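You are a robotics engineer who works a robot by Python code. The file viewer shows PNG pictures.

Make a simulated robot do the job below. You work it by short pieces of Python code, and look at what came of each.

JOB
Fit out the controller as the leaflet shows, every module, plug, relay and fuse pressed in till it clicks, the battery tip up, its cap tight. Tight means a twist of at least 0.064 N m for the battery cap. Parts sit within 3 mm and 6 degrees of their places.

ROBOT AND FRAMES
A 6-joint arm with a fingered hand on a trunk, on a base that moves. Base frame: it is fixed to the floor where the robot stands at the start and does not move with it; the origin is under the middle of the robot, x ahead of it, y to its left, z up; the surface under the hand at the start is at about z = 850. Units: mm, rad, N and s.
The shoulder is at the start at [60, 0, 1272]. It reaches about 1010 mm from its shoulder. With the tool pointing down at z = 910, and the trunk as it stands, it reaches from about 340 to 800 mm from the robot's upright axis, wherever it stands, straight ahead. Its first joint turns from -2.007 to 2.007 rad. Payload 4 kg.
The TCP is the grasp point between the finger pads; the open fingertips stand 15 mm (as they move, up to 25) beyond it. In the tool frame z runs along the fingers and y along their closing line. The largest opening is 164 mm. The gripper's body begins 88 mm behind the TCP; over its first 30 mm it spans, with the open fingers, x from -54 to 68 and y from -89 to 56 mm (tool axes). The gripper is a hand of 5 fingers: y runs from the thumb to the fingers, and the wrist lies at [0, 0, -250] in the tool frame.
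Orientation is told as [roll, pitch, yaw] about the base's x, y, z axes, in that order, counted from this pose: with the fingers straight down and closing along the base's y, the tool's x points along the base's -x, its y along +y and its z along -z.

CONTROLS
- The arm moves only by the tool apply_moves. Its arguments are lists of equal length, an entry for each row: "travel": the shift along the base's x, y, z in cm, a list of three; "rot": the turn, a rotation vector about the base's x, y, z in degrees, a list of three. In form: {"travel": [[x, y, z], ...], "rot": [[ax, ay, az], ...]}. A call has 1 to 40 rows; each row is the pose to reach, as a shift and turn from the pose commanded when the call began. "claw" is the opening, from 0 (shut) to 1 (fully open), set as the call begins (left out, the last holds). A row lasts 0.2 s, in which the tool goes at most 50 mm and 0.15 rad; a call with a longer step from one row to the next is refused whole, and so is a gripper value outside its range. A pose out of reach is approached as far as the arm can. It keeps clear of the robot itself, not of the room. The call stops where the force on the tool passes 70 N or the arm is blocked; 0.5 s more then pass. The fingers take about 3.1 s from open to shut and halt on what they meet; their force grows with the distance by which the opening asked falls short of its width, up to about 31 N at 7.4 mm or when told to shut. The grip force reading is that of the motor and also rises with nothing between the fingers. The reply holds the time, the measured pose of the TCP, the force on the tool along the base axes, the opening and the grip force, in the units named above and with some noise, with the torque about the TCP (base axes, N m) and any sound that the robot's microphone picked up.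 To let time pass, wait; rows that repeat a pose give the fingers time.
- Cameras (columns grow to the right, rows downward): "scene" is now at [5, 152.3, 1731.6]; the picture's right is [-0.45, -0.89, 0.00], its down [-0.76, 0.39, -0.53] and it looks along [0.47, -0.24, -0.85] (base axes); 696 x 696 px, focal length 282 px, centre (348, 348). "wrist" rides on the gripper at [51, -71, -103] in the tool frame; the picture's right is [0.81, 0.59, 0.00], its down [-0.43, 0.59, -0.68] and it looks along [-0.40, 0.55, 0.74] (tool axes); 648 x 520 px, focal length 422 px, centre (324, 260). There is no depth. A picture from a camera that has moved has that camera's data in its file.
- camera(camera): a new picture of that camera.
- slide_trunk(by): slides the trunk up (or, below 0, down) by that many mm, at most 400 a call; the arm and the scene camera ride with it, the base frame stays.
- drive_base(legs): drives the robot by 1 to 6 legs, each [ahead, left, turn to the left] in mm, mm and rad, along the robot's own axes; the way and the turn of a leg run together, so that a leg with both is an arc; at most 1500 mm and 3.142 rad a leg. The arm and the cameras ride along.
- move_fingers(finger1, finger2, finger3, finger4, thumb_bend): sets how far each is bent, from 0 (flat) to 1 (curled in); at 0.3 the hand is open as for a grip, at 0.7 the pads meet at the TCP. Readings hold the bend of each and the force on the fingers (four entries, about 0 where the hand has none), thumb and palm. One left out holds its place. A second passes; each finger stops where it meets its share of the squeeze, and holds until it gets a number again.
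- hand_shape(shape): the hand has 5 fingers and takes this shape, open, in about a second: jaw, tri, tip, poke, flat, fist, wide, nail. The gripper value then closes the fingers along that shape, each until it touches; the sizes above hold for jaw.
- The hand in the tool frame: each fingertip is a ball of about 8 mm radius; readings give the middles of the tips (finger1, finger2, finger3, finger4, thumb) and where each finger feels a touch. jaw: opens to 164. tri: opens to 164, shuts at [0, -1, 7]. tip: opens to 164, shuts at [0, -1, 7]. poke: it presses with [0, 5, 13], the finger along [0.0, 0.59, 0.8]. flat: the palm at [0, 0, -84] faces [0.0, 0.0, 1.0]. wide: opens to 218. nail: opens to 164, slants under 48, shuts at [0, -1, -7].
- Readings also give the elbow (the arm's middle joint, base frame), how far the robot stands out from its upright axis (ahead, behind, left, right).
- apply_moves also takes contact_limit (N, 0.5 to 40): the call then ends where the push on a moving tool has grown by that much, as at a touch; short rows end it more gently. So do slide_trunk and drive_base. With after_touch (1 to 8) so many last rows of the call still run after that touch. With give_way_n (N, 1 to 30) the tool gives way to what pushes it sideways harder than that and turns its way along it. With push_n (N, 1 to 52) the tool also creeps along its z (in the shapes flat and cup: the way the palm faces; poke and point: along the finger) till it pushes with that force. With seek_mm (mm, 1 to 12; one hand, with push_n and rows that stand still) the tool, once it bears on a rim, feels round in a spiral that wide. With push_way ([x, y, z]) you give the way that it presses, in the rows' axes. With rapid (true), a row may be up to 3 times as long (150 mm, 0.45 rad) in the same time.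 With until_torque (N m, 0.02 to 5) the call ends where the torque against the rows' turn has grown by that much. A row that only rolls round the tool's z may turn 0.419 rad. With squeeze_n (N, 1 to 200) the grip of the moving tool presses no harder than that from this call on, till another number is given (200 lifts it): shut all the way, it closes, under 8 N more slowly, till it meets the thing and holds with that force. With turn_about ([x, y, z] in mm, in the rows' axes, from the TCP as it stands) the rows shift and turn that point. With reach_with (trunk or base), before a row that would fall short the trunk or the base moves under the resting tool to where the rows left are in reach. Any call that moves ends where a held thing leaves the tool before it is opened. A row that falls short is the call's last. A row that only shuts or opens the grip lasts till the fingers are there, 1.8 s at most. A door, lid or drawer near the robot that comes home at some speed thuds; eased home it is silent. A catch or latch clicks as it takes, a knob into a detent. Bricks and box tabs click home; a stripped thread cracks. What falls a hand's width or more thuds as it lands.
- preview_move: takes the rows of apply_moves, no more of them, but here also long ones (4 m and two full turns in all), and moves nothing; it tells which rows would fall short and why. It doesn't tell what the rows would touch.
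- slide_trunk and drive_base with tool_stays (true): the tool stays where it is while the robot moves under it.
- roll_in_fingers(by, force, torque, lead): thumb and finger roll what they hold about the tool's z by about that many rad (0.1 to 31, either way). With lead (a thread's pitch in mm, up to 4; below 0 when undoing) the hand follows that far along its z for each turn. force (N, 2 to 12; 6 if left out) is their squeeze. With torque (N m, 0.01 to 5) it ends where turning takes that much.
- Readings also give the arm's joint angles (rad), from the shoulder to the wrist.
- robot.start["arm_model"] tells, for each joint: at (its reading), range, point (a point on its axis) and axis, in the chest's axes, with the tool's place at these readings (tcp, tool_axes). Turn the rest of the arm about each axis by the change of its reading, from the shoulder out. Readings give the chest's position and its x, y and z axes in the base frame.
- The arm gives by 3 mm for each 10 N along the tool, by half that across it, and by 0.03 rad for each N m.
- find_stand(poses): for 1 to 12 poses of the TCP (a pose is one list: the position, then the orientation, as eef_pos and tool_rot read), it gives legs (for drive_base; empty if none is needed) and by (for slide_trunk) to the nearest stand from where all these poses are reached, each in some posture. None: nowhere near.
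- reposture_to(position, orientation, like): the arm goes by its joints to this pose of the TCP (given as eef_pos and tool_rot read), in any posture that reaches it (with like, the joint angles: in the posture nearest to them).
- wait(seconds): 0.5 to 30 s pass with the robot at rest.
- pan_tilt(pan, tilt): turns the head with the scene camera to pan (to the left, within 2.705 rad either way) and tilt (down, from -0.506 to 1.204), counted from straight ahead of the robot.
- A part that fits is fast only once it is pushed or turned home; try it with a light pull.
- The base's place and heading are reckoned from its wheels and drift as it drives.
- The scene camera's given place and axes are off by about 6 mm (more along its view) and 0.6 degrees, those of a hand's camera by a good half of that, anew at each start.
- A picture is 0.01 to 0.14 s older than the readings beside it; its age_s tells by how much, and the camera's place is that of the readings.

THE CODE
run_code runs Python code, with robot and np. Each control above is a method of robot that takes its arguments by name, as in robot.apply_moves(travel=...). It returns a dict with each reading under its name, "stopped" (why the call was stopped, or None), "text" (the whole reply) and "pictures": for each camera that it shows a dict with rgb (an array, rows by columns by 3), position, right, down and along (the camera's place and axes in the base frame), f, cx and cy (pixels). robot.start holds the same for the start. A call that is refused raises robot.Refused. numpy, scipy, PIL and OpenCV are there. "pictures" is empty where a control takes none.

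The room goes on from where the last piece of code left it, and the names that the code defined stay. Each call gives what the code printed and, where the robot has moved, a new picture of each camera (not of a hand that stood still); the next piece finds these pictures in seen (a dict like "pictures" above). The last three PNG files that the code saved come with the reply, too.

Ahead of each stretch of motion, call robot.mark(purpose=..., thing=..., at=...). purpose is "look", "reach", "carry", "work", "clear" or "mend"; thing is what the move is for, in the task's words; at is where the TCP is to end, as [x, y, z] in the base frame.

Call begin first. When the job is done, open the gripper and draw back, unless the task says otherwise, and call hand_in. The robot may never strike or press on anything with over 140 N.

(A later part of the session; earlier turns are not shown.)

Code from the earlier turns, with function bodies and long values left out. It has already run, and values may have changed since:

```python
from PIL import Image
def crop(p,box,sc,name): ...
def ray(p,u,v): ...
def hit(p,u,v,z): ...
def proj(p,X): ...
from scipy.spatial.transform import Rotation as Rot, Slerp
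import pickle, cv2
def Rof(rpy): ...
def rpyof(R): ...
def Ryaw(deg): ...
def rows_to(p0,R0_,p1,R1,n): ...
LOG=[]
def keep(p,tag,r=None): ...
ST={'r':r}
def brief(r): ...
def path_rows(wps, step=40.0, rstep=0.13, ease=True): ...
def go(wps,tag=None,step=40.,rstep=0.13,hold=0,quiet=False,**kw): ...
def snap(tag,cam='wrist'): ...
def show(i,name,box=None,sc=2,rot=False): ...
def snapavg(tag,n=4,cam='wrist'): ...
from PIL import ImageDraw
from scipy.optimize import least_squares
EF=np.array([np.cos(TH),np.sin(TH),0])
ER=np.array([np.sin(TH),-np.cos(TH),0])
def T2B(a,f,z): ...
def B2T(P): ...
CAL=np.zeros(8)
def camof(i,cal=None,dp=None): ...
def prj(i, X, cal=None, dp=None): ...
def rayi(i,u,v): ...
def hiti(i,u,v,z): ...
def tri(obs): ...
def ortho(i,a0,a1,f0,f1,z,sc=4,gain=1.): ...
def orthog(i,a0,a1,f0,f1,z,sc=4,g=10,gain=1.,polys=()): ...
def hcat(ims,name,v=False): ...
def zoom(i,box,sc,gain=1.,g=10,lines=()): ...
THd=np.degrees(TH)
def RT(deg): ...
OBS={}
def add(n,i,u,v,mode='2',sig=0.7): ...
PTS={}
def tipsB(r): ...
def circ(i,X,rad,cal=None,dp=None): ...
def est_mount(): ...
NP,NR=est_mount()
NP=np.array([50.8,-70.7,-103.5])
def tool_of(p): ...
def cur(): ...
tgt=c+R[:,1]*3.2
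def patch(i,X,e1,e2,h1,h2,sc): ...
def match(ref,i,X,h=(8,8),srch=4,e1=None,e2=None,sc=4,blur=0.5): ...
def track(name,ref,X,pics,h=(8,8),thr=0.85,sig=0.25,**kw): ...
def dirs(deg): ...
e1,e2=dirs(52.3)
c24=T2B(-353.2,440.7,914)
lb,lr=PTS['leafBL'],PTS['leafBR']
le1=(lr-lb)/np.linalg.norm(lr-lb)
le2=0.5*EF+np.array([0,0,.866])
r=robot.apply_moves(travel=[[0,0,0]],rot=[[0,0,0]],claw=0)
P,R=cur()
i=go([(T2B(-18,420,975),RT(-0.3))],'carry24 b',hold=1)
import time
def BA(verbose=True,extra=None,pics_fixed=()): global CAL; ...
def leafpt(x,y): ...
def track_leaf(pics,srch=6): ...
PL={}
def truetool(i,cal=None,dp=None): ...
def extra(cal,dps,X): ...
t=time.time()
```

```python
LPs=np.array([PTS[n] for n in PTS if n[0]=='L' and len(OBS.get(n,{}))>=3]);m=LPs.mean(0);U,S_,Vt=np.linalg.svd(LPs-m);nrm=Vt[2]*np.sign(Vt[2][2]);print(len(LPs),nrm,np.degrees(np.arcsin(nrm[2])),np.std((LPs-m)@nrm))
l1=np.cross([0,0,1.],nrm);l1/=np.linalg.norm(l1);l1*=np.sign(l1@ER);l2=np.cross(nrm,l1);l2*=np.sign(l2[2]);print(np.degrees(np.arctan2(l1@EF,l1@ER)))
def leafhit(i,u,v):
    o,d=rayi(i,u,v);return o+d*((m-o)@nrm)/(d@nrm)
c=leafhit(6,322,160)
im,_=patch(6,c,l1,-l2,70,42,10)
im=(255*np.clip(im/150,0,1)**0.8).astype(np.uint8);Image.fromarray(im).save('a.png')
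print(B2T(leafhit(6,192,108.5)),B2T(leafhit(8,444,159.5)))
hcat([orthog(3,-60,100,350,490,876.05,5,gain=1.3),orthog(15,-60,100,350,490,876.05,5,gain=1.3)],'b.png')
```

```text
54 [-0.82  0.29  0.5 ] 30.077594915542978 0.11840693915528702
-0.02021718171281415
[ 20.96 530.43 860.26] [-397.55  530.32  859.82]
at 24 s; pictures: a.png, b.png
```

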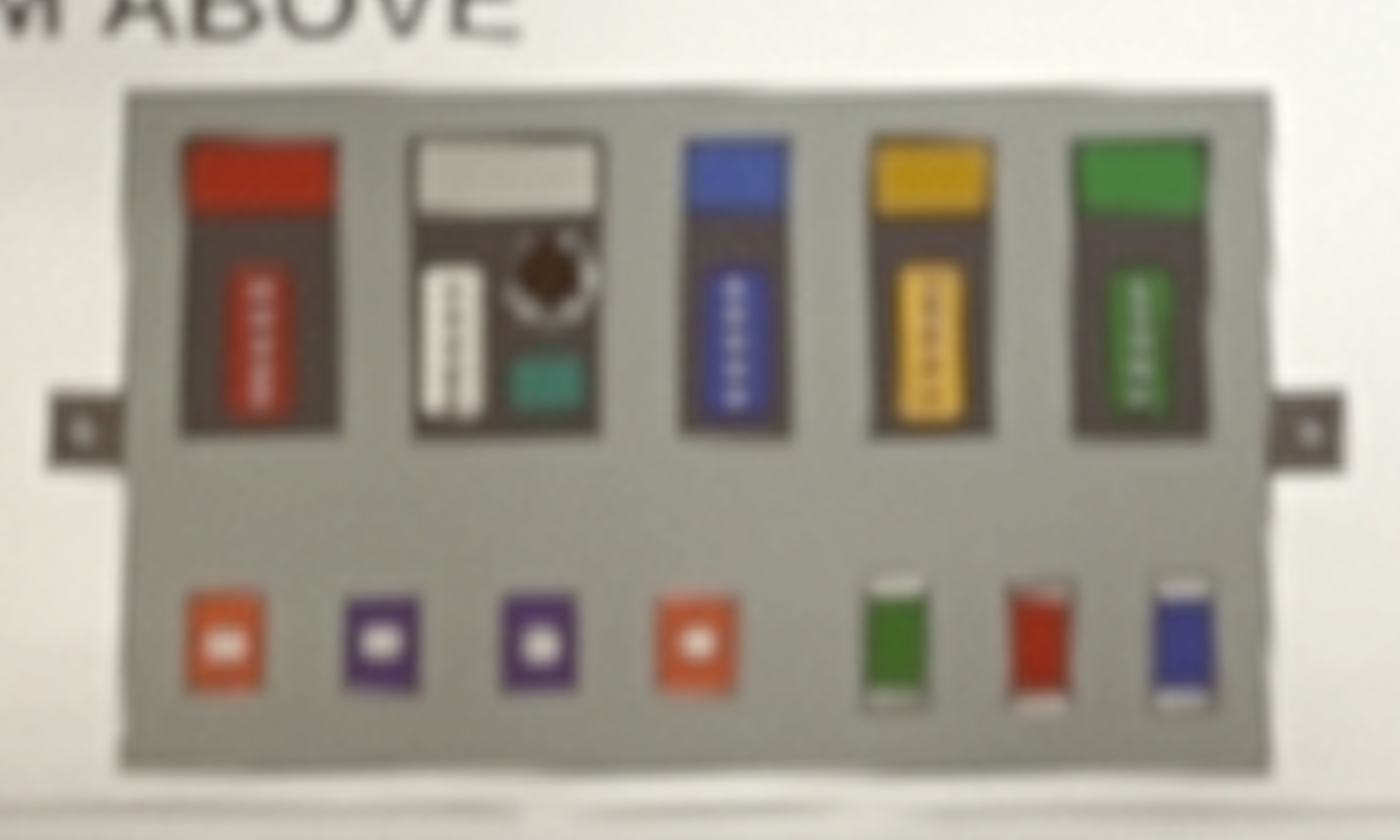

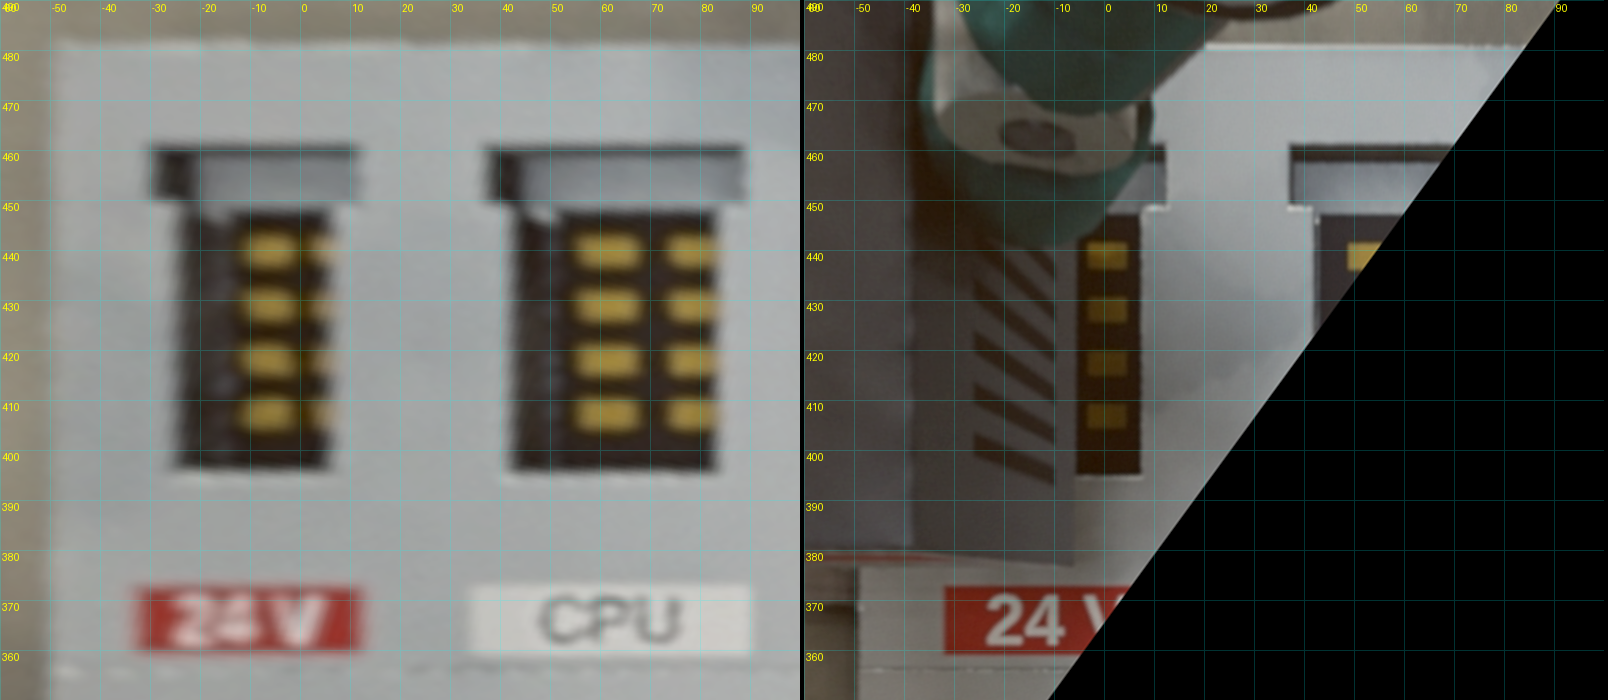

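```python
RTB=np.stack([ER,EF,[0,0,1.]],1)  # table axes in base
def Robj(deg): return RTB@Rot.from_euler('z',deg,degrees=True).as_matrix()
def ang(Ro): return Rot.from_matrix(RTB.T@Ro).as_euler('xyz',degrees=True)
c=(PTS['24BR']+PTS['24BL']+PTS['24FR']+PTS['24FL'])/4
d=(PTS['24BR']+PTS['24BL']-PTS['24FR']-PTS['24FL']);y24=np.degrees(np.arctan2(-d@ER,d@EF));print(B2T(c),y24,np.linalg.norm(d)/2,np.linalg.norm(PTS['24BR']-PTS['24BL']+PTS['24FR']-PTS['24FL'])/2)
def xfer(i,j,c,Ro):
    # an object rigid with the camera: pose seen in picture i -> pose at picture j
    pi,Ri=camof(i)[:2];pj,Rj=camof(j)[:2];M=Rj@Ri.T;return pj+M@(c-pi),M@Ro
def held_pose(ref,cref,Rref,i,c0,R0_,feats,srch=2.5,pri=(3,3,1.5,.02,.02,.03),thr=.75,it=2,verbose=True):
    # feats: (point in object frame, half sizes, e1, e2 in object frame)
    c,Ro=c0.copy(),R0_.copy();sc=5
    for _ in range(it):
        M=[];UV=[]
        for ft in feats:
            X=np.array(ft[0],float);h=ft[1];u1=np.array(ft[2] if len(ft)>2 else (1,0,0.));u2=np.array(ft[3] if len(ft)>2 else (0,1,0.))
            t,ok=patch(ref,cref+Rref@X,Rref@u1,Rref@u2,h[0],h[1],sc);s_,_=patch(i,c+Ro@X,Ro@u1,Ro@u2,h[0]+srch,h[1]+srch,sc)
            t=cv2.GaussianBlur(t,(0,0),.3*sc);s_=cv2.GaussianBlur(s_,(0,0),.3*sc)
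            mm=cv2.matchTemplate(s_,t,cv2.TM_CCOEFF_NORMED);y,x=np.unravel_index(mm.argmax(),mm.shape)
            if not ok or mm.max()<thr or x in(0,mm.shape[1]-1) or y in(0,mm.shape[0]-1): continue
            dx=.5*(mm[y,x-1]-mm[y,x+1])/(mm[y,x-1]-2*mm[y,x]+mm[y,x+1]);dy=.5*(mm[y-1,x]-mm[y+1,x])/(mm[y-1,x]-2*mm[y,x]+mm[y+1,x])
            d=np.array([x+dx,y+dy])/sc-srch;M.append(X);UV.append(prj(i,c+Ro@(X+d[0]*u1+d[1]*u2)))
        M=np.array(M);UV=np.array(UV)
        def f(x):
            e=(prj(i,c0+x[:3]+M@(Rot.from_rotvec(x[3:]).as_matrix()@R0_).T)-UV).ravel()/0.4
            return np.concatenate([np.sign(e)*np.sqrt(8*(np.sqrt(1+e*e/4)-1)),x/np.array(pri)])
        so=least_squares(f,np.zeros(6),x_scale=np.array(pri));c=c0+so.x[:3];Ro=Rot.from_rotvec(so.x[3:]).as_matrix()@R0_
    if verbose: print('held',len(M),'of',len(feats),'res px',np.round(so.fun[:-6]*.4,1),'moved',so.x[:3]@RTB,np.degrees(so.x[3:])@RTB)
    return c,Ro
R24=Robj(y24);loc=lambda n:(PTS[n]-c)@R24
F24=[(loc(n),(3,2.5)) for n in('24d1','24d2','24d3','24d4')]+[(loc(n),(6,5)) for n in('24t0','24t1','24t2')]+[(loc(n),(3,3)) for n in('24sFR','24sFL','24sBL','24sBR')]
print([f[0] for f in F24])
c24=c
for i in (13,14,15):
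    c0,Rr=xfer(13,i,c24,R24);co,Ro=held_pose(12,c24,R24,i,c0,Rr,F24);P,R=truetool(i)
    print(i,B2T(co),ang(Ro),'in tool',(co-P)@R,'tool',B2T(P),np.degrees(rpyof(R))-[0,0,THd])
def boxlines(i,c,Ro,w,l,h,z0=0):
    V=lambda x,y,z:prj(i,c+Ro@np.array([x*w/2,y*l/2,z0-z*h]))
    L=[[V(-1,-1,z),V(1,-1,z),V(1,1,z),V(-1,1,z),V(-1,-1,z)] for z in(0,1)]
    return L+[[V(x,y,0),V(x,y,1)] for x in(-1,1) for y in(-1,1)]
zoom(15,(150,0,520,350),3,gain=1.6,g=20,lines=boxlines(15,co,Ro,44.7,87.3,50)).save('a.png')
```

```text
[-352.34  440.53  916.52] 52.48452341347129 87.16839541713732 44.64981266224369
[array([11.61, 27.35,  0.06]), array([ 3.1 , 27.46,  0.06]), array([-5.63, 27.37,  0.05]), array([-13.93,  27.44,   0.06]), array([-12.02,  34.86,   0.03]), array([-0.07, 34.72,  0.02]), array([11.94, 34.72,  0.05]), array([  6.44, -34.17,   0.02]), array([ -6.69, -34.1 ,   0.07]), array([-7.02,  2.75, -0.06]), array([6.08, 2.71, 0.  ])]
held 11 of 11 res px [-0.1 -0.  -0.1  0.1 -0.1  0.   0.  -0.   0.1  0.  -0.1  0.  -0.1  0.  -0.3  0.2  0.1  0.   0.3 -0.1  0.1 -0.4] moved [ 0.36 -0.06  0.42] [ 0.22 -0.19 -0.19]
13 [-351.98  440.47  916.94] [-0.02 -0.29 52.29] in tool [ 0.11 -3.5  -7.78] tool [-354.2   437.85  909.12] [-0.47 -0.27 52.11]
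held 11 of 11 res px [-0.2 -0.1 -0.   0.1  0.1  0.3  0.2  0.3  0.2  0.1  0.  -0.   0.1 -0.2  0.2  1.   0.1 -0.4 -1.2 -1.1  0.  -0.2] moved [ 0.93 -0.13  0.81] [-0.29  0.18 -0.08]
14 [-127.82  412.21 1018.73] [-0.57  0.74 15.55] in tool [ 0.16 -4.18 -8.17] tool [-131.89  411.26 1010.56] [ 0.02  0.07 15.27]
held 11 of 11 res px [-0.2 -0.1  0.1  0.1  0.1  0.3  0.1  0.4  0.2  0.1  0.  -0.1  0.1 -0.4  0.3  1.  -0.  -0.9 -1.4 -0.8  0.1  0.2] moved [ 1.45 -0.72  1.39] [-0.61  0.49 -0.16]
15 [-12.07 417.51 983.93] [-0.67  1.22 -0.15] in tool [ 0.5  -4.76 -8.76] tool [-16.87 418.07 975.2 ] [ 0.26 -0.2  -0.35]
at 24 s; pictures: a.png
```

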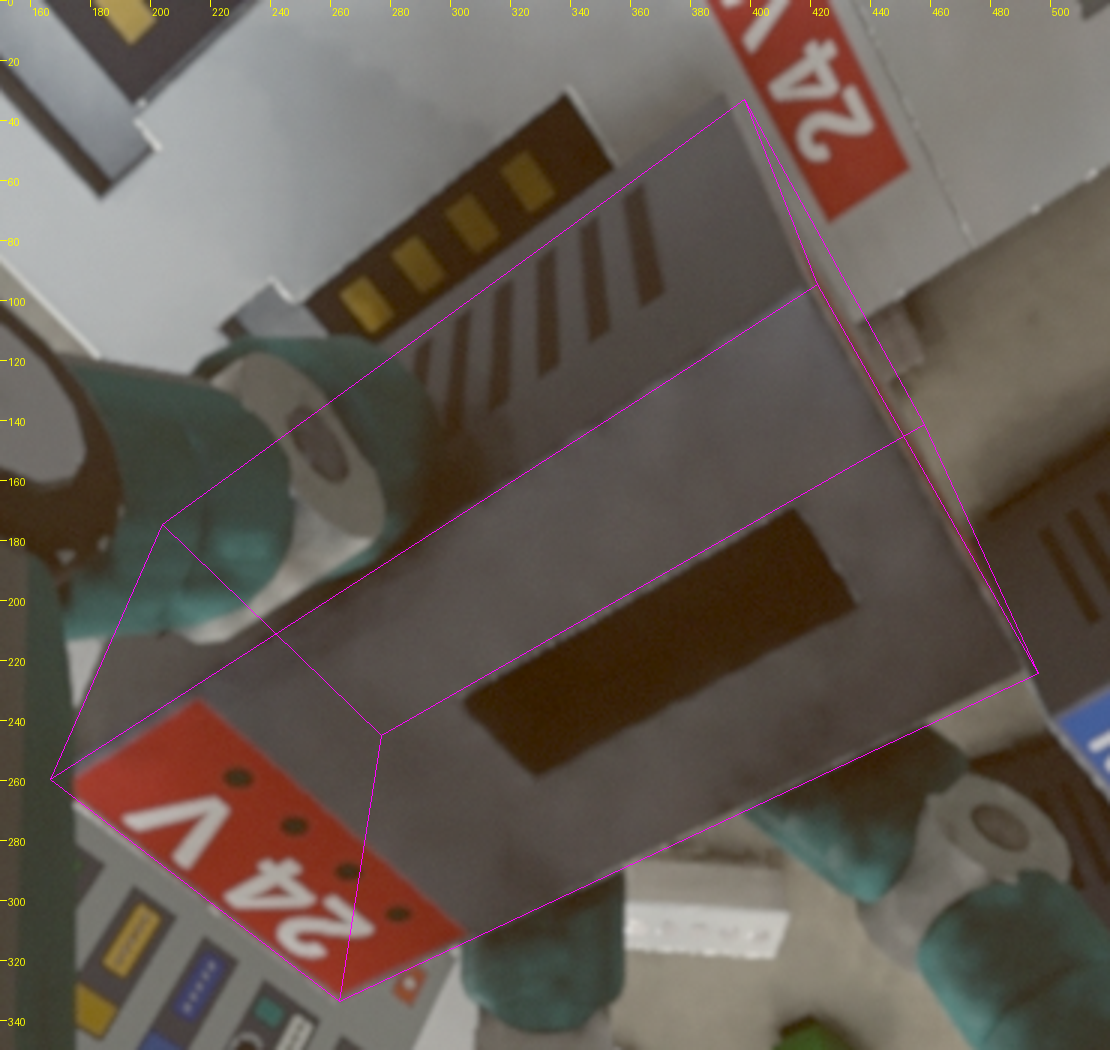

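```python
from scipy.ndimage import map_coordinates, gaussian_filter
_G={}
def gimg(i):
    if i not in _G: _G[i]=gaussian_filter(np.sqrt(LOG[i]['rgb'].astype(np.float32)*255),(0.7,0.7,0))
    return _G[i]
def box_edges(w,l,z1,z0,cx=0,cy=0):
    # edges with their two face normals; top z1, bottom z0
    E=[];V=lambda x,y,z:np.array([cx+x*w/2,cy+y*l/2,z])
    for z,nz in((z1,1),(z0,-1)):
        for s_ in(-1,1):
            E.append((V(-1,s_,z),V(1,s_,z),[(0,0,nz),(0,s_,0)]));E.append((V(s_,-1,z),V(s_,1,z),[(0,0,nz),(s_,0,0)]))
    for x in(-1,1):
        for y in(-1,1): E.append((V(x,y,z0),V(x,y,z1),[(x,0,0),(0,y,0)]))
    return E
def rect_edges(w,l,z,cx=0,cy=0): return [(a,b,[(0,0,1)]) for a,b,n in box_edges(w,l,z,z-1,cx,cy)[:4]]
def fit(model,x0,sig,pics,srch=(4,2.5,1.5),gmin=3.,masks=None,out=None,esig=0.5,sc=None,gain=1.5,pad=18,quiet=False):
    # model(x,i)->(c,Ro,edges)
    x0=np.array(x0,float);sig=np.array(sig,float);x=x0.copy()
    for sr in srch:
        D=[]
        for i in pics:
            c,Ro,E=model(x,i);o=camof(i)[0];G=gimg(i)
            for k,(a,b,ns) in enumerate(E):
                A,B=c+Ro@a,c+Ro@b;v=o-(A+B)/2;v/=np.linalg.norm(v)
                if max((Ro@np.array(n))@v for n in ns)<0.03: continue
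                ua,ub=prj(i,A),prj(i,B);L=np.linalg.norm(ub-ua)
                if L<6: continue
                ts=np.linspace(2.5/L,1-2.5/L,max(2,int(L/4)));U=prj(i,A+ts[:,None]*(B-A));t=(ub-ua)/L;n=np.array([-t[1],t[0]])
                ds=np.arange(-sr-.5,sr+.51,.25)
                for tt,u in zip(ts,U):
                    if not(3<u[0]<645 and 3<u[1]<517): continue
                    if masks and any(b_[0]<u[0]<b_[2] and b_[1]<u[1]<b_[3] for b_ in masks.get(i,())): continue
                    Q=u[None,None]+ds[:,None,None]*n+np.array([-1.5,0,1.5])[None,:,None]*t-.5
                    pr=np.stack([map_coordinates(G[...,ch],[Q[...,1],Q[...,0]],order=1,mode='nearest').mean(1) for ch in range(3)],1)
                    g=np.linalg.norm(pr[4:]-pr[:-4],axis=1);dd=ds[2:-2];j=g.argmax()
                    if g[j]<gmin or j in(0,len(g)-1): continue
                    den=g[j-1]-2*g[j]+g[j+1];off=dd[j]+(.125*(g[j-1]-g[j+1])/den if den<0 else 0)
                    D.append((i,k,tt,*(u+off*n),*n))
        D=np.array(D)
        def f(y):
            xx=x0+y*sig;out_=[]
            for i in pics:
                d=D[D[:,0]==i]
                if not len(d): continue
                c,Ro,E=model(xx,i);A=np.array([e[0] for e in E])[d[:,1].astype(int)];B=np.array([e[1] for e in E])[d[:,1].astype(int)]
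                U=prj(i,c+(A+d[:,2:3]*(B-A))@Ro.T);out_.append(((U-d[:,3:5])*d[:,5:7]).sum(1))
            return np.concatenate(out_)
        def fr(y):
            e=f(y)/max(esig,sr/4);return np.concatenate([np.sign(e)*np.sqrt(np.log1p(e*e))*0.6,y])
        so=least_squares(fr,(x-x0)/sig);x=x0+so.x*sig
    e=f(so.x);sd=np.sqrt(np.diag(np.linalg.inv(so.jac.T@so.jac)))*sig
    if not quiet: print('fit',x,'sd',sd,'n',len(e),'in %.2f'%(np.abs(e)<1).mean())
    if out:
        ims=[]
        for i in pics:
            c,Ro,E=model(x,i);o=camof(i)[0];Ls=[]
            for a,b,ns in E:
                A,B=c+Ro@a,c+Ro@b;v=o-(A+B)/2;v/=np.linalg.norm(v)
                if max((Ro@np.array(n))@v for n in ns)>=0.03: Ls.append([prj(i,A),prj(i,B)])
            U=np.array(Ls).reshape(-1,2);box=(int(max(0,U[:,0].min()-pad)),int(max(0,U[:,1].min()-pad)),int(min(648,U[:,0].max()+pad)),int(min(520,U[:,1].max()+pad)))
            if box[2]<=box[0] or box[3]<=box[1]: continue
            s_=sc or min(9,(1400/min(len(pics),3))/(box[2]-box[0]),800/(box[3]-box[1]))
            im=zoom(i,box,s_,gain=gain,g=20);d=ImageDraw.Draw(im)
            for a,b in Ls:
                n=max(2,int(np.linalg.norm(a-b)*s_/7))
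                for t in np.linspace(0,1,n): q=(a+(b-a)*t-box[:2])*s_;d.rectangle([q[0]-.5,q[1]-.5,q[0]+.5,q[1]+.5],fill=(255,0,255))
            ims.append(im)
        hcat([hcat(ims[k:k+3],None) for k in range(0,len(ims),3)],out,v=True)
    return x
def pose6(x): return T2B(*x[:3]),RTB@Rot.from_euler('xyz',x[3:6],degrees=True).as_matrix()
def m_mod(x,i):
    c,Ro=pose6(x);w,l,h,sx,sy,sw,sl=x[6:13]
    return c,Ro,box_edges(w,l,0,-h)+rect_edges(sw,sl,0,sx,sy)+rect_edges(w-1.6,x[14],0.1,0,x[13])
x=fit(m_mod,[-352.3,440.5,916.5,0,0,52.4,44.6,87,50,-.3,-15.7,13.1,36.8,33.2,20],[1,1,.5,.01,.01,1,1,1,4,1,1,1,1,2,2],[8,10,11,12],out='a.png')
X24=x
```

```text
fit [-352.81  440.13  915.93   -0.      0.     52.42   45.05   87.12   47.48    0.38  -15.4    12.23   36.54   33.59   19.81] sd [0.05 0.03 0.07 0.01 0.01 0.04 0.05 0.09 0.25 0.04 0.06 0.07 0.1  0.06 0.08] n 1031 in 0.94
at 24 s; pictures: a.png
```

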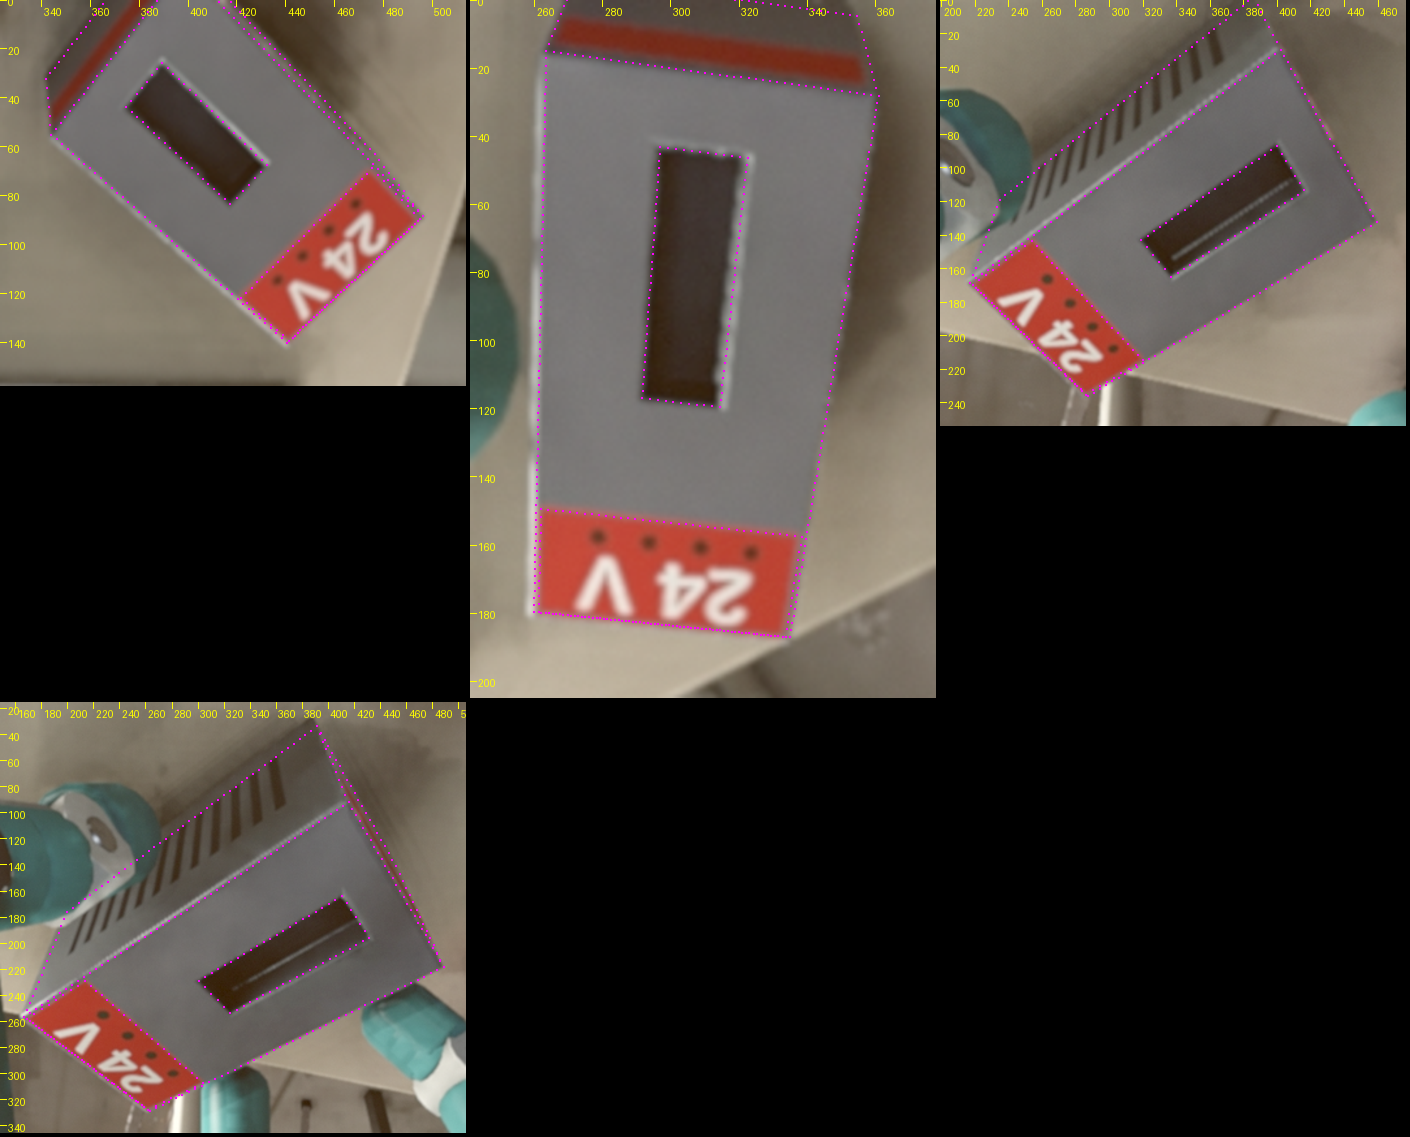

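```python
c24=T2B(-352.5,440.35,916.5);R24=Robj(52.45)
im,_=patch(12,c24+R24@[22.4,0,-28],R24[:,1],-R24[:,2],50,32,8);im2=None
side=[((22.4,y,z),(6,4),(0,1,0),(0,0,1)) for y in(-24,-14) for z in(-15,-36)]
F24=[((PTS[n]-c24)@R24,(3,2.5)) for n in('24d1','24d2','24d3','24d4')]+[((PTS[n]-c24)@R24,(6,5)) for n in('24t0','24t1','24t2')]
Image.fromarray((255*np.clip(im/140,0,1)**.7).astype(np.uint8)).save('a.png')
for i in (13,14,15):
    c0,Rr=xfer(13,i,c24,R24);co,Ro=held_pose(12,c24,R24,i,c0,Rr,F24+side,srch=2,thr=.7,pri=(2,2,.6,.01,.01,.02));P,R=truetool(i)
    print(i,B2T(co),ang(Ro),'in tool',(co-P)@R,'tool',B2T(P),np.degrees(rpyof(R))-[0,0,THd],'foot',B2T(co-Ro[:,2]*59))
```

```text
held 8 of 11 res px [ 0.  -0.1  0.  -0.  -0.   0.   0.1  0.   0.   0.1 -0.   0.  -0.  -0.1 -0.1  0.1] moved [ 0.43 -0.12  0.4 ] [ 0.28 -0.03 -0.31]
13 [-352.07  440.23  916.9 ] [ 0.15 -0.24 52.14] in tool [ 0.19 -3.26 -7.75] tool [-354.2   437.85  909.12] [-0.47 -0.27 52.11] foot [-352.04  440.52  857.91]
held 9 of 11 res px [ 0.1 -0.4  0.1 -0.  -0.   0.2 -0.   0.3 -0.2  0.2 -0.   0.   0.3 -0.3 -0.1  0.8 -0.1 -1.1] moved [ 0.41  0.1  -0.11] [ 0.42  0.72 -0.33]
14 [-128.57  412.4  1017.8 ] [ 0.26  1.07 15.28] in tool [-0.22 -3.5  -7.24] tool [-131.89  411.26 1010.56] [ 0.02  0.07 15.27] foot [-129.71  412.37  958.81]
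held 8 of 11 res px [ 0.4  0.3  0.1  0.2 -0.4  0.3 -0.7  0.2 -0.2 -0.1  0.1 -0.2  0.6 -0.2 -0.  -0.6] moved [-0.12  1.   -0.93] [-0.1   0.8  -0.42]
15 [-13.87 419.25 981.6 ] [-0.17  1.53 -0.44] in tool [-1.22 -2.96 -6.41] tool [-16.87 418.07 975.2 ] [ 0.26 -0.2  -0.35] foot [-15.45 419.09 922.62]
at 24 s; pictures: a.png
```

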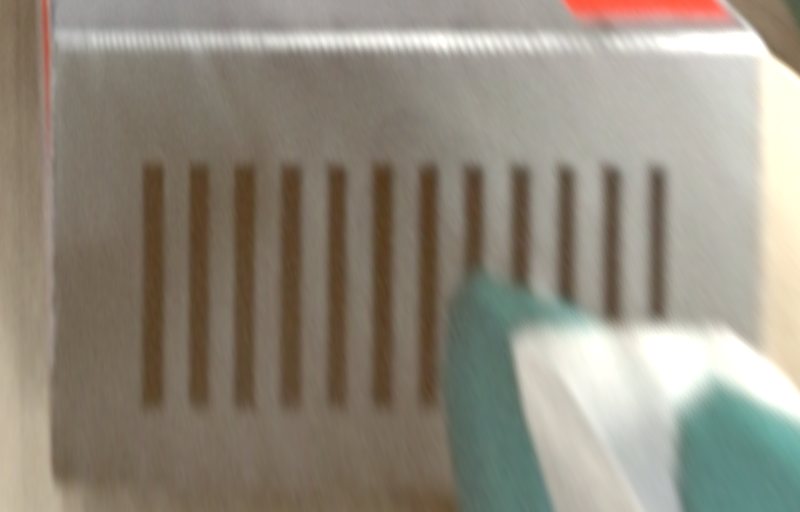

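```python
c13,R13=held_pose(12,c24,R24,13,c24,R24,F24+side,srch=2,thr=.7,pri=(2,2,.6,.01,.01,.02))
co,Ro=xfer(13,15,c13,R13);co=co+T2B(0.3,0,-0.2)
print(B2T(co),ang(Ro),B2T(co-Ro[:,2]*59))
def cur():
    r=robot.camera(camera='wrist');P,R=tool_of(r['pictures']['wrist'])
    return P,R
def rel(dp,dR=np.eye(3),about=None,**kw):
    # relative move; turn dR about the point 'about' (offset from TCP)
    P,R=cur();dp=np.array(dp,float)
    if about is not None: dp=dp+about-dR@about
    return go([(P+dp,dR@R)],**kw)
def align(i,co,Ro,ct,Rt,gain_tilt=1.,**kw):
    # move so that the held object (co,Ro seen in picture i) comes to (ct,Rt)
    P,R=truetool(i);rv=Rot.from_matrix(Rt@Ro.T).as_rotvec();rv[:2]*=gain_tilt;dR=Rot.from_rotvec(rv).as_matrix()
    print('align shift',(ct-co)@RTB,'rot',np.degrees(rv)@RTB)
    return rel(ct-co,dR,about=co-P,**kw)
ZP=876.05
robot.mark(purpose='carry',thing='24 V module',at=list(T2B(-12,425,925)))
i=align(15,co,Ro,T2B(-8.7,424.5,ZP+61+4),Robj(-0.15),gain_tilt=0.7,tag='24 low',step=25,hold=1)
show(i,'a.png')
```

```text
held 8 of 11 res px [ 0.  -0.1  0.  -0.  -0.   0.   0.1  0.   0.   0.1 -0.   0.  -0.  -0.1 -0.1  0.1] moved [ 0.43 -0.12  0.4 ] [ 0.28 -0.03 -0.31]
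[-13.28 417.83 982.73] [ 0.09  0.49 -0.32] [-13.78 417.92 923.74]
align shift [  4.58   6.67 -41.68] rot [-0.06 -0.34  0.17]
t: 25.3 | eef_pos: [406.3, -128.9, 933.7] | tool_rot: [-0.005, 0.0, -0.34] | contact_force: [0.0, 0.6, -1.3] | ft_torque: [-0.02, 0.01, -0.02] | grip_width: 47.3 | grasp_force: 31.5 | bend: [0.27, 0.6, 0.6, 0.27, 0.58] | finger forces: [0.0, 17.6, 17.8, 0.1, 35.5, 0.0] | fingertips: [[88.2, -29.8, 5.2], [17.2, 24.0, 5.9], [-17.1, 23.9, 4.8], [-90.2, -29.1, 5.1], [-0.5, -30.8, 5.4]] | touch: [-, [16.5, 19.2, 6.4], [-17.4, 19.1, 6.2], -, [-0.8, -26.9, 5.7]] | joints allow a turn about the tool's z of: [4.363, -1.571]
pic 16 24 low
at 25 s; pictures: scene, wrist, a.png
```

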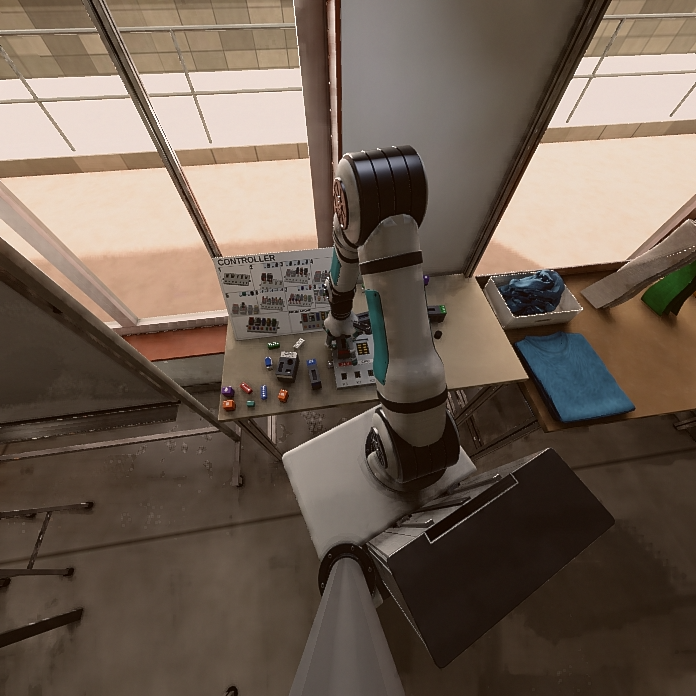

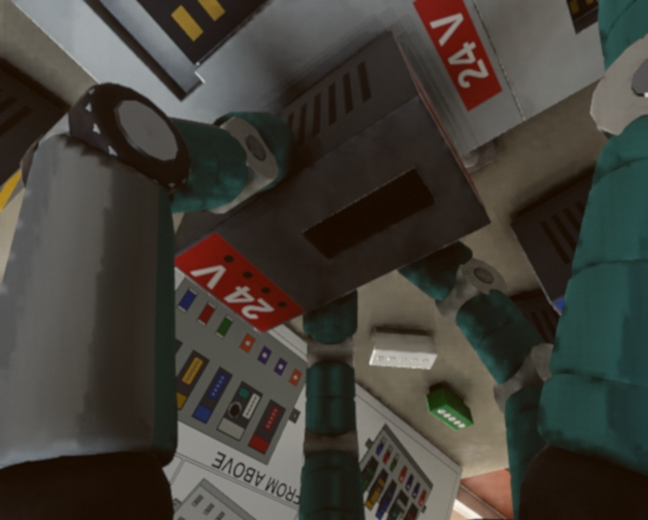

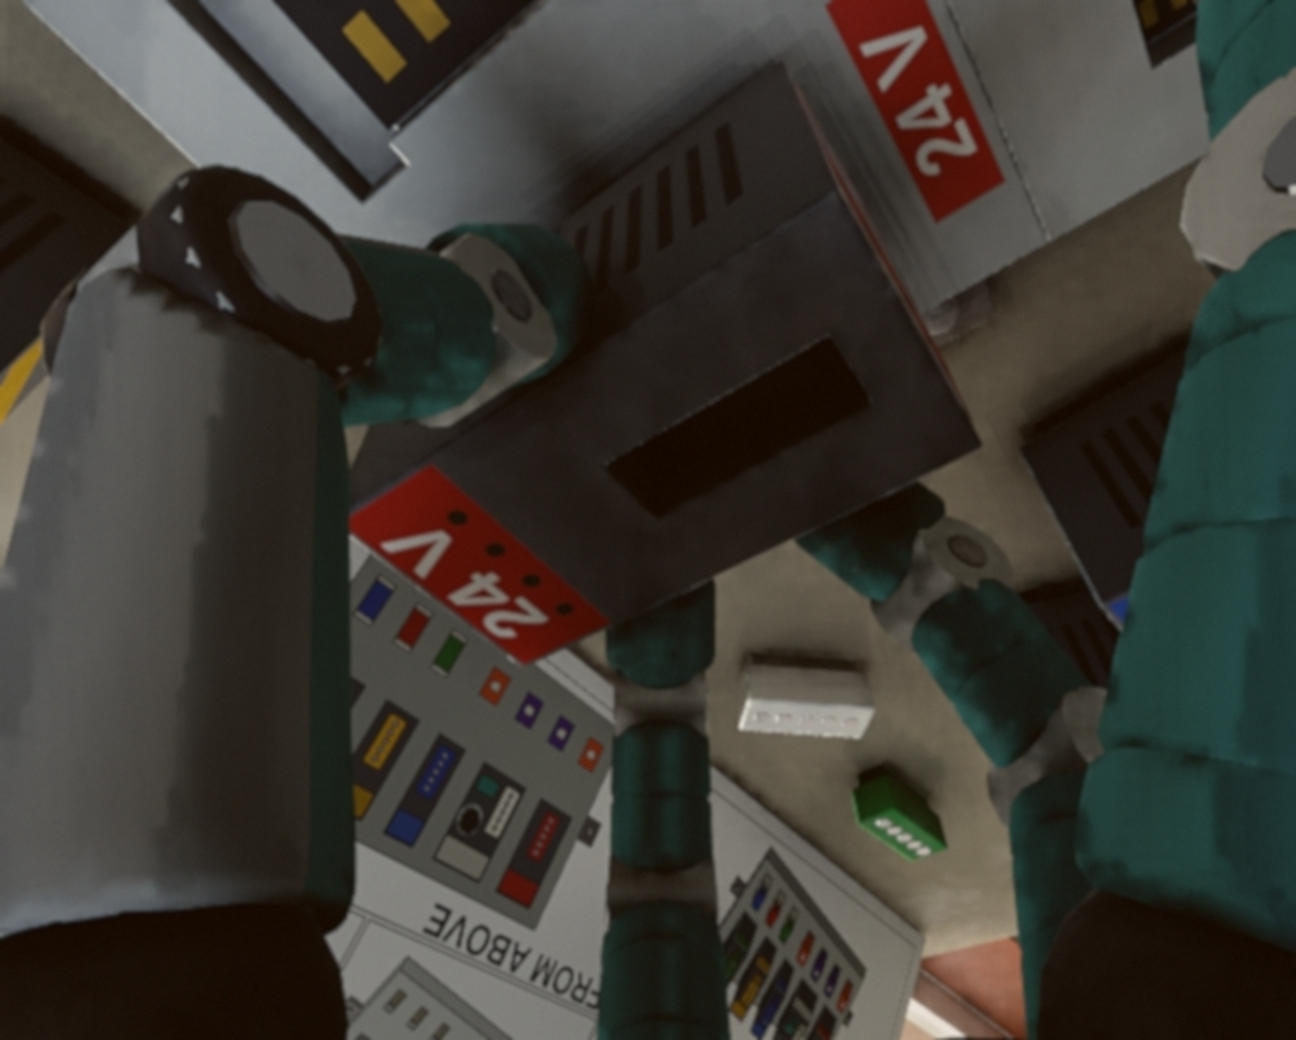

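```python
LM={}
for n in PTS:
    if n[0]=='L' and n in OBS: LM[n]=dict(e1=l1,e2=l2,h=(12,12),blur=.9,thr=.93,sc=3,sig=.3)
    if n[0]=='P': LM[n]=dict(e1=ER,e2=EF,h=(13,9),blur=1.,thr=.88,sc=4,sig=.3)
def best_ref(n,i):
    # the picture that saw this mark with the finest resolution
    X=PTS[n];L=LM[n];best=None
    for j in OBS[n]:
        if j==i: continue
        u=prj(j,np.array([X,X+L['e1'],X+L['e2']]));a=np.linalg.svd(u[1:]-u[0])[1][1]
        if best is None or a>best[0]: best=(a,j)
    return best[1]
def newmark(n,ref,X,h,e1=None,e2=None,blur=.5,thr=.88,sig=.3):
    LM[n]=dict(e1=ER if e1 is None else e1,e2=EF if e2 is None else e2,h=h,blur=blur,thr=thr,sc=4,sig=sig);PTS[n]=np.array(X,float);u=prj(ref,X);OBS[n]={ref:(u[0],u[1],sig)}
def observe(i,srch=4,names=None):
    got=[]
    for n in (names or LM):
        L=LM[n];X=PTS[n];pos,Rm=camof(i)[:2]
        if (X-pos)@Rm[:,2]<30: continue
        u=prj(i,X)
        if not(0<u[0]<648 and 0<u[1]<520) or (len(OBS[n])==1 and i in OBS[n]): continue
        ref=best_ref(n,i);m=match(ref,i,X,L['h'],srch,L['e1'],L['e2'],L['sc'],L['blur'])
        if m and m[1]>L['thr']:
            # offset of the reference's own observation
            ur=np.array(OBS[n][ref][:2])-prj(ref,X);J=lambda k:(prj(k,np.array([X+L['e1'],X+L['e2']]))-prj(k,X)).T
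            uv=m[0]+J(i)@np.linalg.solve(J(ref),ur)
            OBS[n][i]=(uv[0],uv[1],L['sig']);got.append(n)
    return got
def locate(i,srch=4,verbose=True):
    p=LOG[i];P,R=tool_of(p)
    # prior: halfway between the two readings
    rv=Rot.from_matrix(Rof(p['rpy'])@R.T).as_rotvec();d0=np.concatenate([(p['eef']-P)+np.cross(rv,p['position']-P),rv])*0.3
    p['dp']=d0.copy();observe(i,srch)
    ns=[n for n in OBS if i in OBS[n] and n in PTS and len(OBS[n])>=2]
    if ns:
        X=np.array([PTS[n] for n in ns]);uv=np.array([OBS[n][i] for n in ns]);sp=np.array([.5,.5,.5,.0016,.0016,.0016])
        def f(y):
            e=((prj(i,X,None,d0+y*sp)-uv[:,:2])/uv[:,2:3]).ravel();return np.concatenate([np.sign(e)*np.sqrt(4*np.log1p(e*e/4)),y])
        so=least_squares(f,np.zeros(6));p['dp']=d0+so.x*sp;e=np.linalg.norm(prj(i,X)-uv[:,:2],axis=1)
        for n,ee in zip(ns,e):
            if ee>1.5+2*OBS[n][i][2]: del OBS[n][i]
        if verbose: print('located',i,'marks',len(ns),'plate',sum(n[0]!='L' for n in ns),'med %.2f max %.2f'%(np.median(e),e.max()),p['dp'][:3]@RTB,p['dp'][3:]@RTB*1000)
    elif verbose: print('located',i,'no marks')
newmark('Pl24a',15,T2B(-26,366,ZP),(9,10));newmark('Pl24b',15,T2B(-15,366,ZP),(6,9))
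newmark('PcT',15,T2B(38,459,ZP),(4,5),thr=.85,sig=.5)
observe(1,names=['Pl24a','Pl24b']);observe(3,names=['Pl24a','Pl24b'])
add('cpuTBL',16,362,202);add('lab24BL',16,937,222);add('lab24FL',16,1004,181)
locate(16)
BA(extra=extra,verbose=False)
ZP=np.mean([PTS[n][2] for n in PTS if n[0]=='P']);print(ZP)
c24=(PTS['24BR']+PTS['24BL']+PTS['24FR']+PTS['24FL'])/4+T2B(-.15,-.2,0)
c13,R13=held_pose(12,c24,R24,13,c24,R24,F24+side,srch=2,thr=.7,pri=(2,2,.6,.01,.01,.02))
co,Ro=xfer(13,16,c13,R13);co=co+T2B(0.5,0,-0.2)
print(B2T(co),ang(Ro),B2T(co-Ro[:,2]*59))
for n in('24TBR','24TBL','s24FR','plateBL','cpuTBL'):print(n,B2T(PTS[n]))
```

```text
located 16 marks 21 plate 6 med 0.17 max 1.44 [0.38 1.1  1.26] [ 2.39 -0.35  0.26]
cal [-2.18, 1.78, 1.48] [0.2, 2.5, -1.4, -0.3, -0.0] sd [0.51, 2.06, 2.22, 1.46, 1.54, 1.46, 1.55, 0.48] chi2 152 411 extra [ 0.07 -0.12 -0.03  0.06 -0.15  0.04 -0.19  0.22 -0.14  0.01  0.05  0.02]
875.8017709059429
held 8 of 11 res px [ 0.  -0.1  0.  -0.  -0.   0.   0.1  0.   0.   0.1 -0.   0.  -0.  -0.1 -0.1  0.1] moved [ 0.43 -0.12  0.4 ] [ 0.28 -0.03 -0.31]
[ -9.08 425.14 941.18] [ 0.03 -0.09 -0.31] [ -8.99 425.17 882.18]
24TBR [ 12.04 461.13 875.83]
24TBL [-29.61 461.08 875.78]
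s24FR [  6.85 394.14 875.81]
plateBL [-48.63 480.69 875.78]
cpuTBL [ 37.1  460.64 875.77]
at 25 s; pictures: none, as the robot has not moved
```

```python
def down(d,lim=5,shift=(0,0),per=1.5,tag=None,**kw):
    n=int(np.ceil(d/per));sh=T2B(shift[0],shift[1],0)
    tr=[[float(sh[0]/10),float(sh[1]/10),-d*(k+1)/n/10] for k in range(n)]
    r=robot.apply_moves(travel=tr,rot=[[0,0,0]]*n,contact_limit=lim,**kw);ST['r']=r;brief(r)
    if tag: return snap(tag)
robot.mark(purpose='work',thing='24 V module',at=list(T2B(-12,424,923)))
i=down(13,5,(0.2,-0.9),tag='24 touch')
locate(i);co,Ro=xfer(13,i,c13,R13);print(B2T(co),ang(Ro))
```

```text
t: 26.9 | eef_pos: [406.4, -127.8, 930.1] | tool_rot: [-0.008, 0.0, -0.34] | contact_force: [-1.1, 0.2, 1.0] | ft_torque: [-0.05, -0.07, -0.03] | grip_width: 47.3 | grasp_force: 31.0 | bend: [0.27, 0.6, 0.6, 0.27, 0.58] | finger forces: [0.0, 18.1, 18.3, 0.0, 36.3, 0.0] | fingertips: [[88.2, -29.8, 5.2], [17.9, 23.6, 5.6], [-17.1, 23.9, 4.8], [-90.2, -29.1, 5.1], [-0.5, -30.8, 5.4]] | touch: [-, [17.8, 19.1, 5.9], [-16.6, 18.0, 7.1], -, [0.4, -27.2, 6.3]] | joints allow a turn about the tool's z of: [4.363, -1.571] | stopped in row 5: the force on the tool changed by as much as was asked; the commanded pose now lies on the row's line, as far along as the tool got
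pic 17 24 touch
located 17 marks 17 plate 3 med 0.10 max 0.52 [-0.77 -0.13  0.4 ] [ 0.95  0.95 -0.55]
[ -9.31 424.26 938.35] [-0.02 -0.17 -0.25]
at 27 s; pictures: scene, wrist
```

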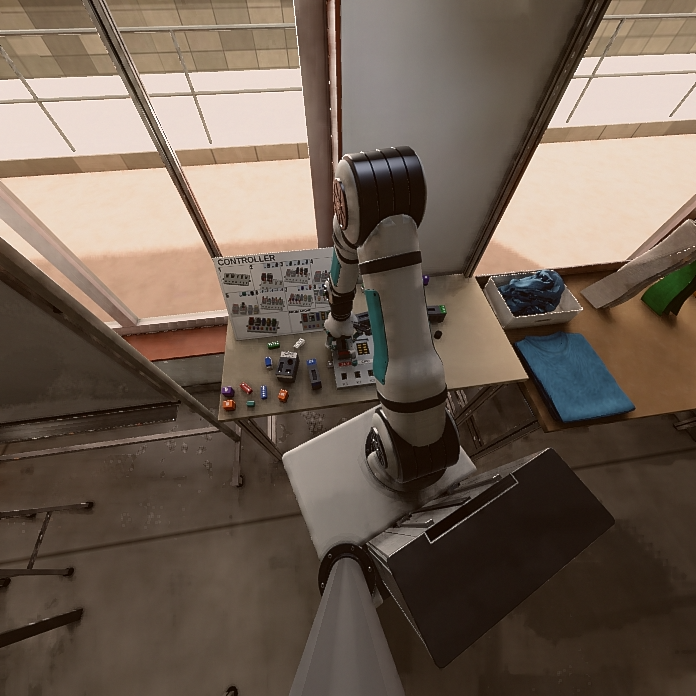

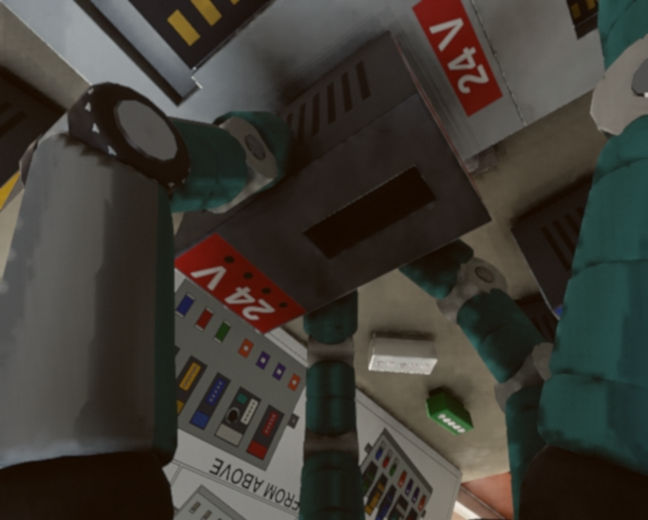

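```python
hcat([zoom(4,(420,60,590,170),4.5,gain=2.2,g=20),zoom(1,(450,270,560,360),5,gain=2.2,g=20)],'a.png')
hcat([zoom(15,(460,80,620,280),4,gain=2.4,g=20),zoom(16,(490,150,610,320),4.5,gain=2.4,g=20)],'b.png')
hcat([zoom(15,(0,0,120,130),5.5,gain=2.4,g=20),zoom(16,(0,0,290,130),3,gain=2.,g=20)],'c.png')
```

```text
at 27 s; pictures: a.png, b.png, c.png
```

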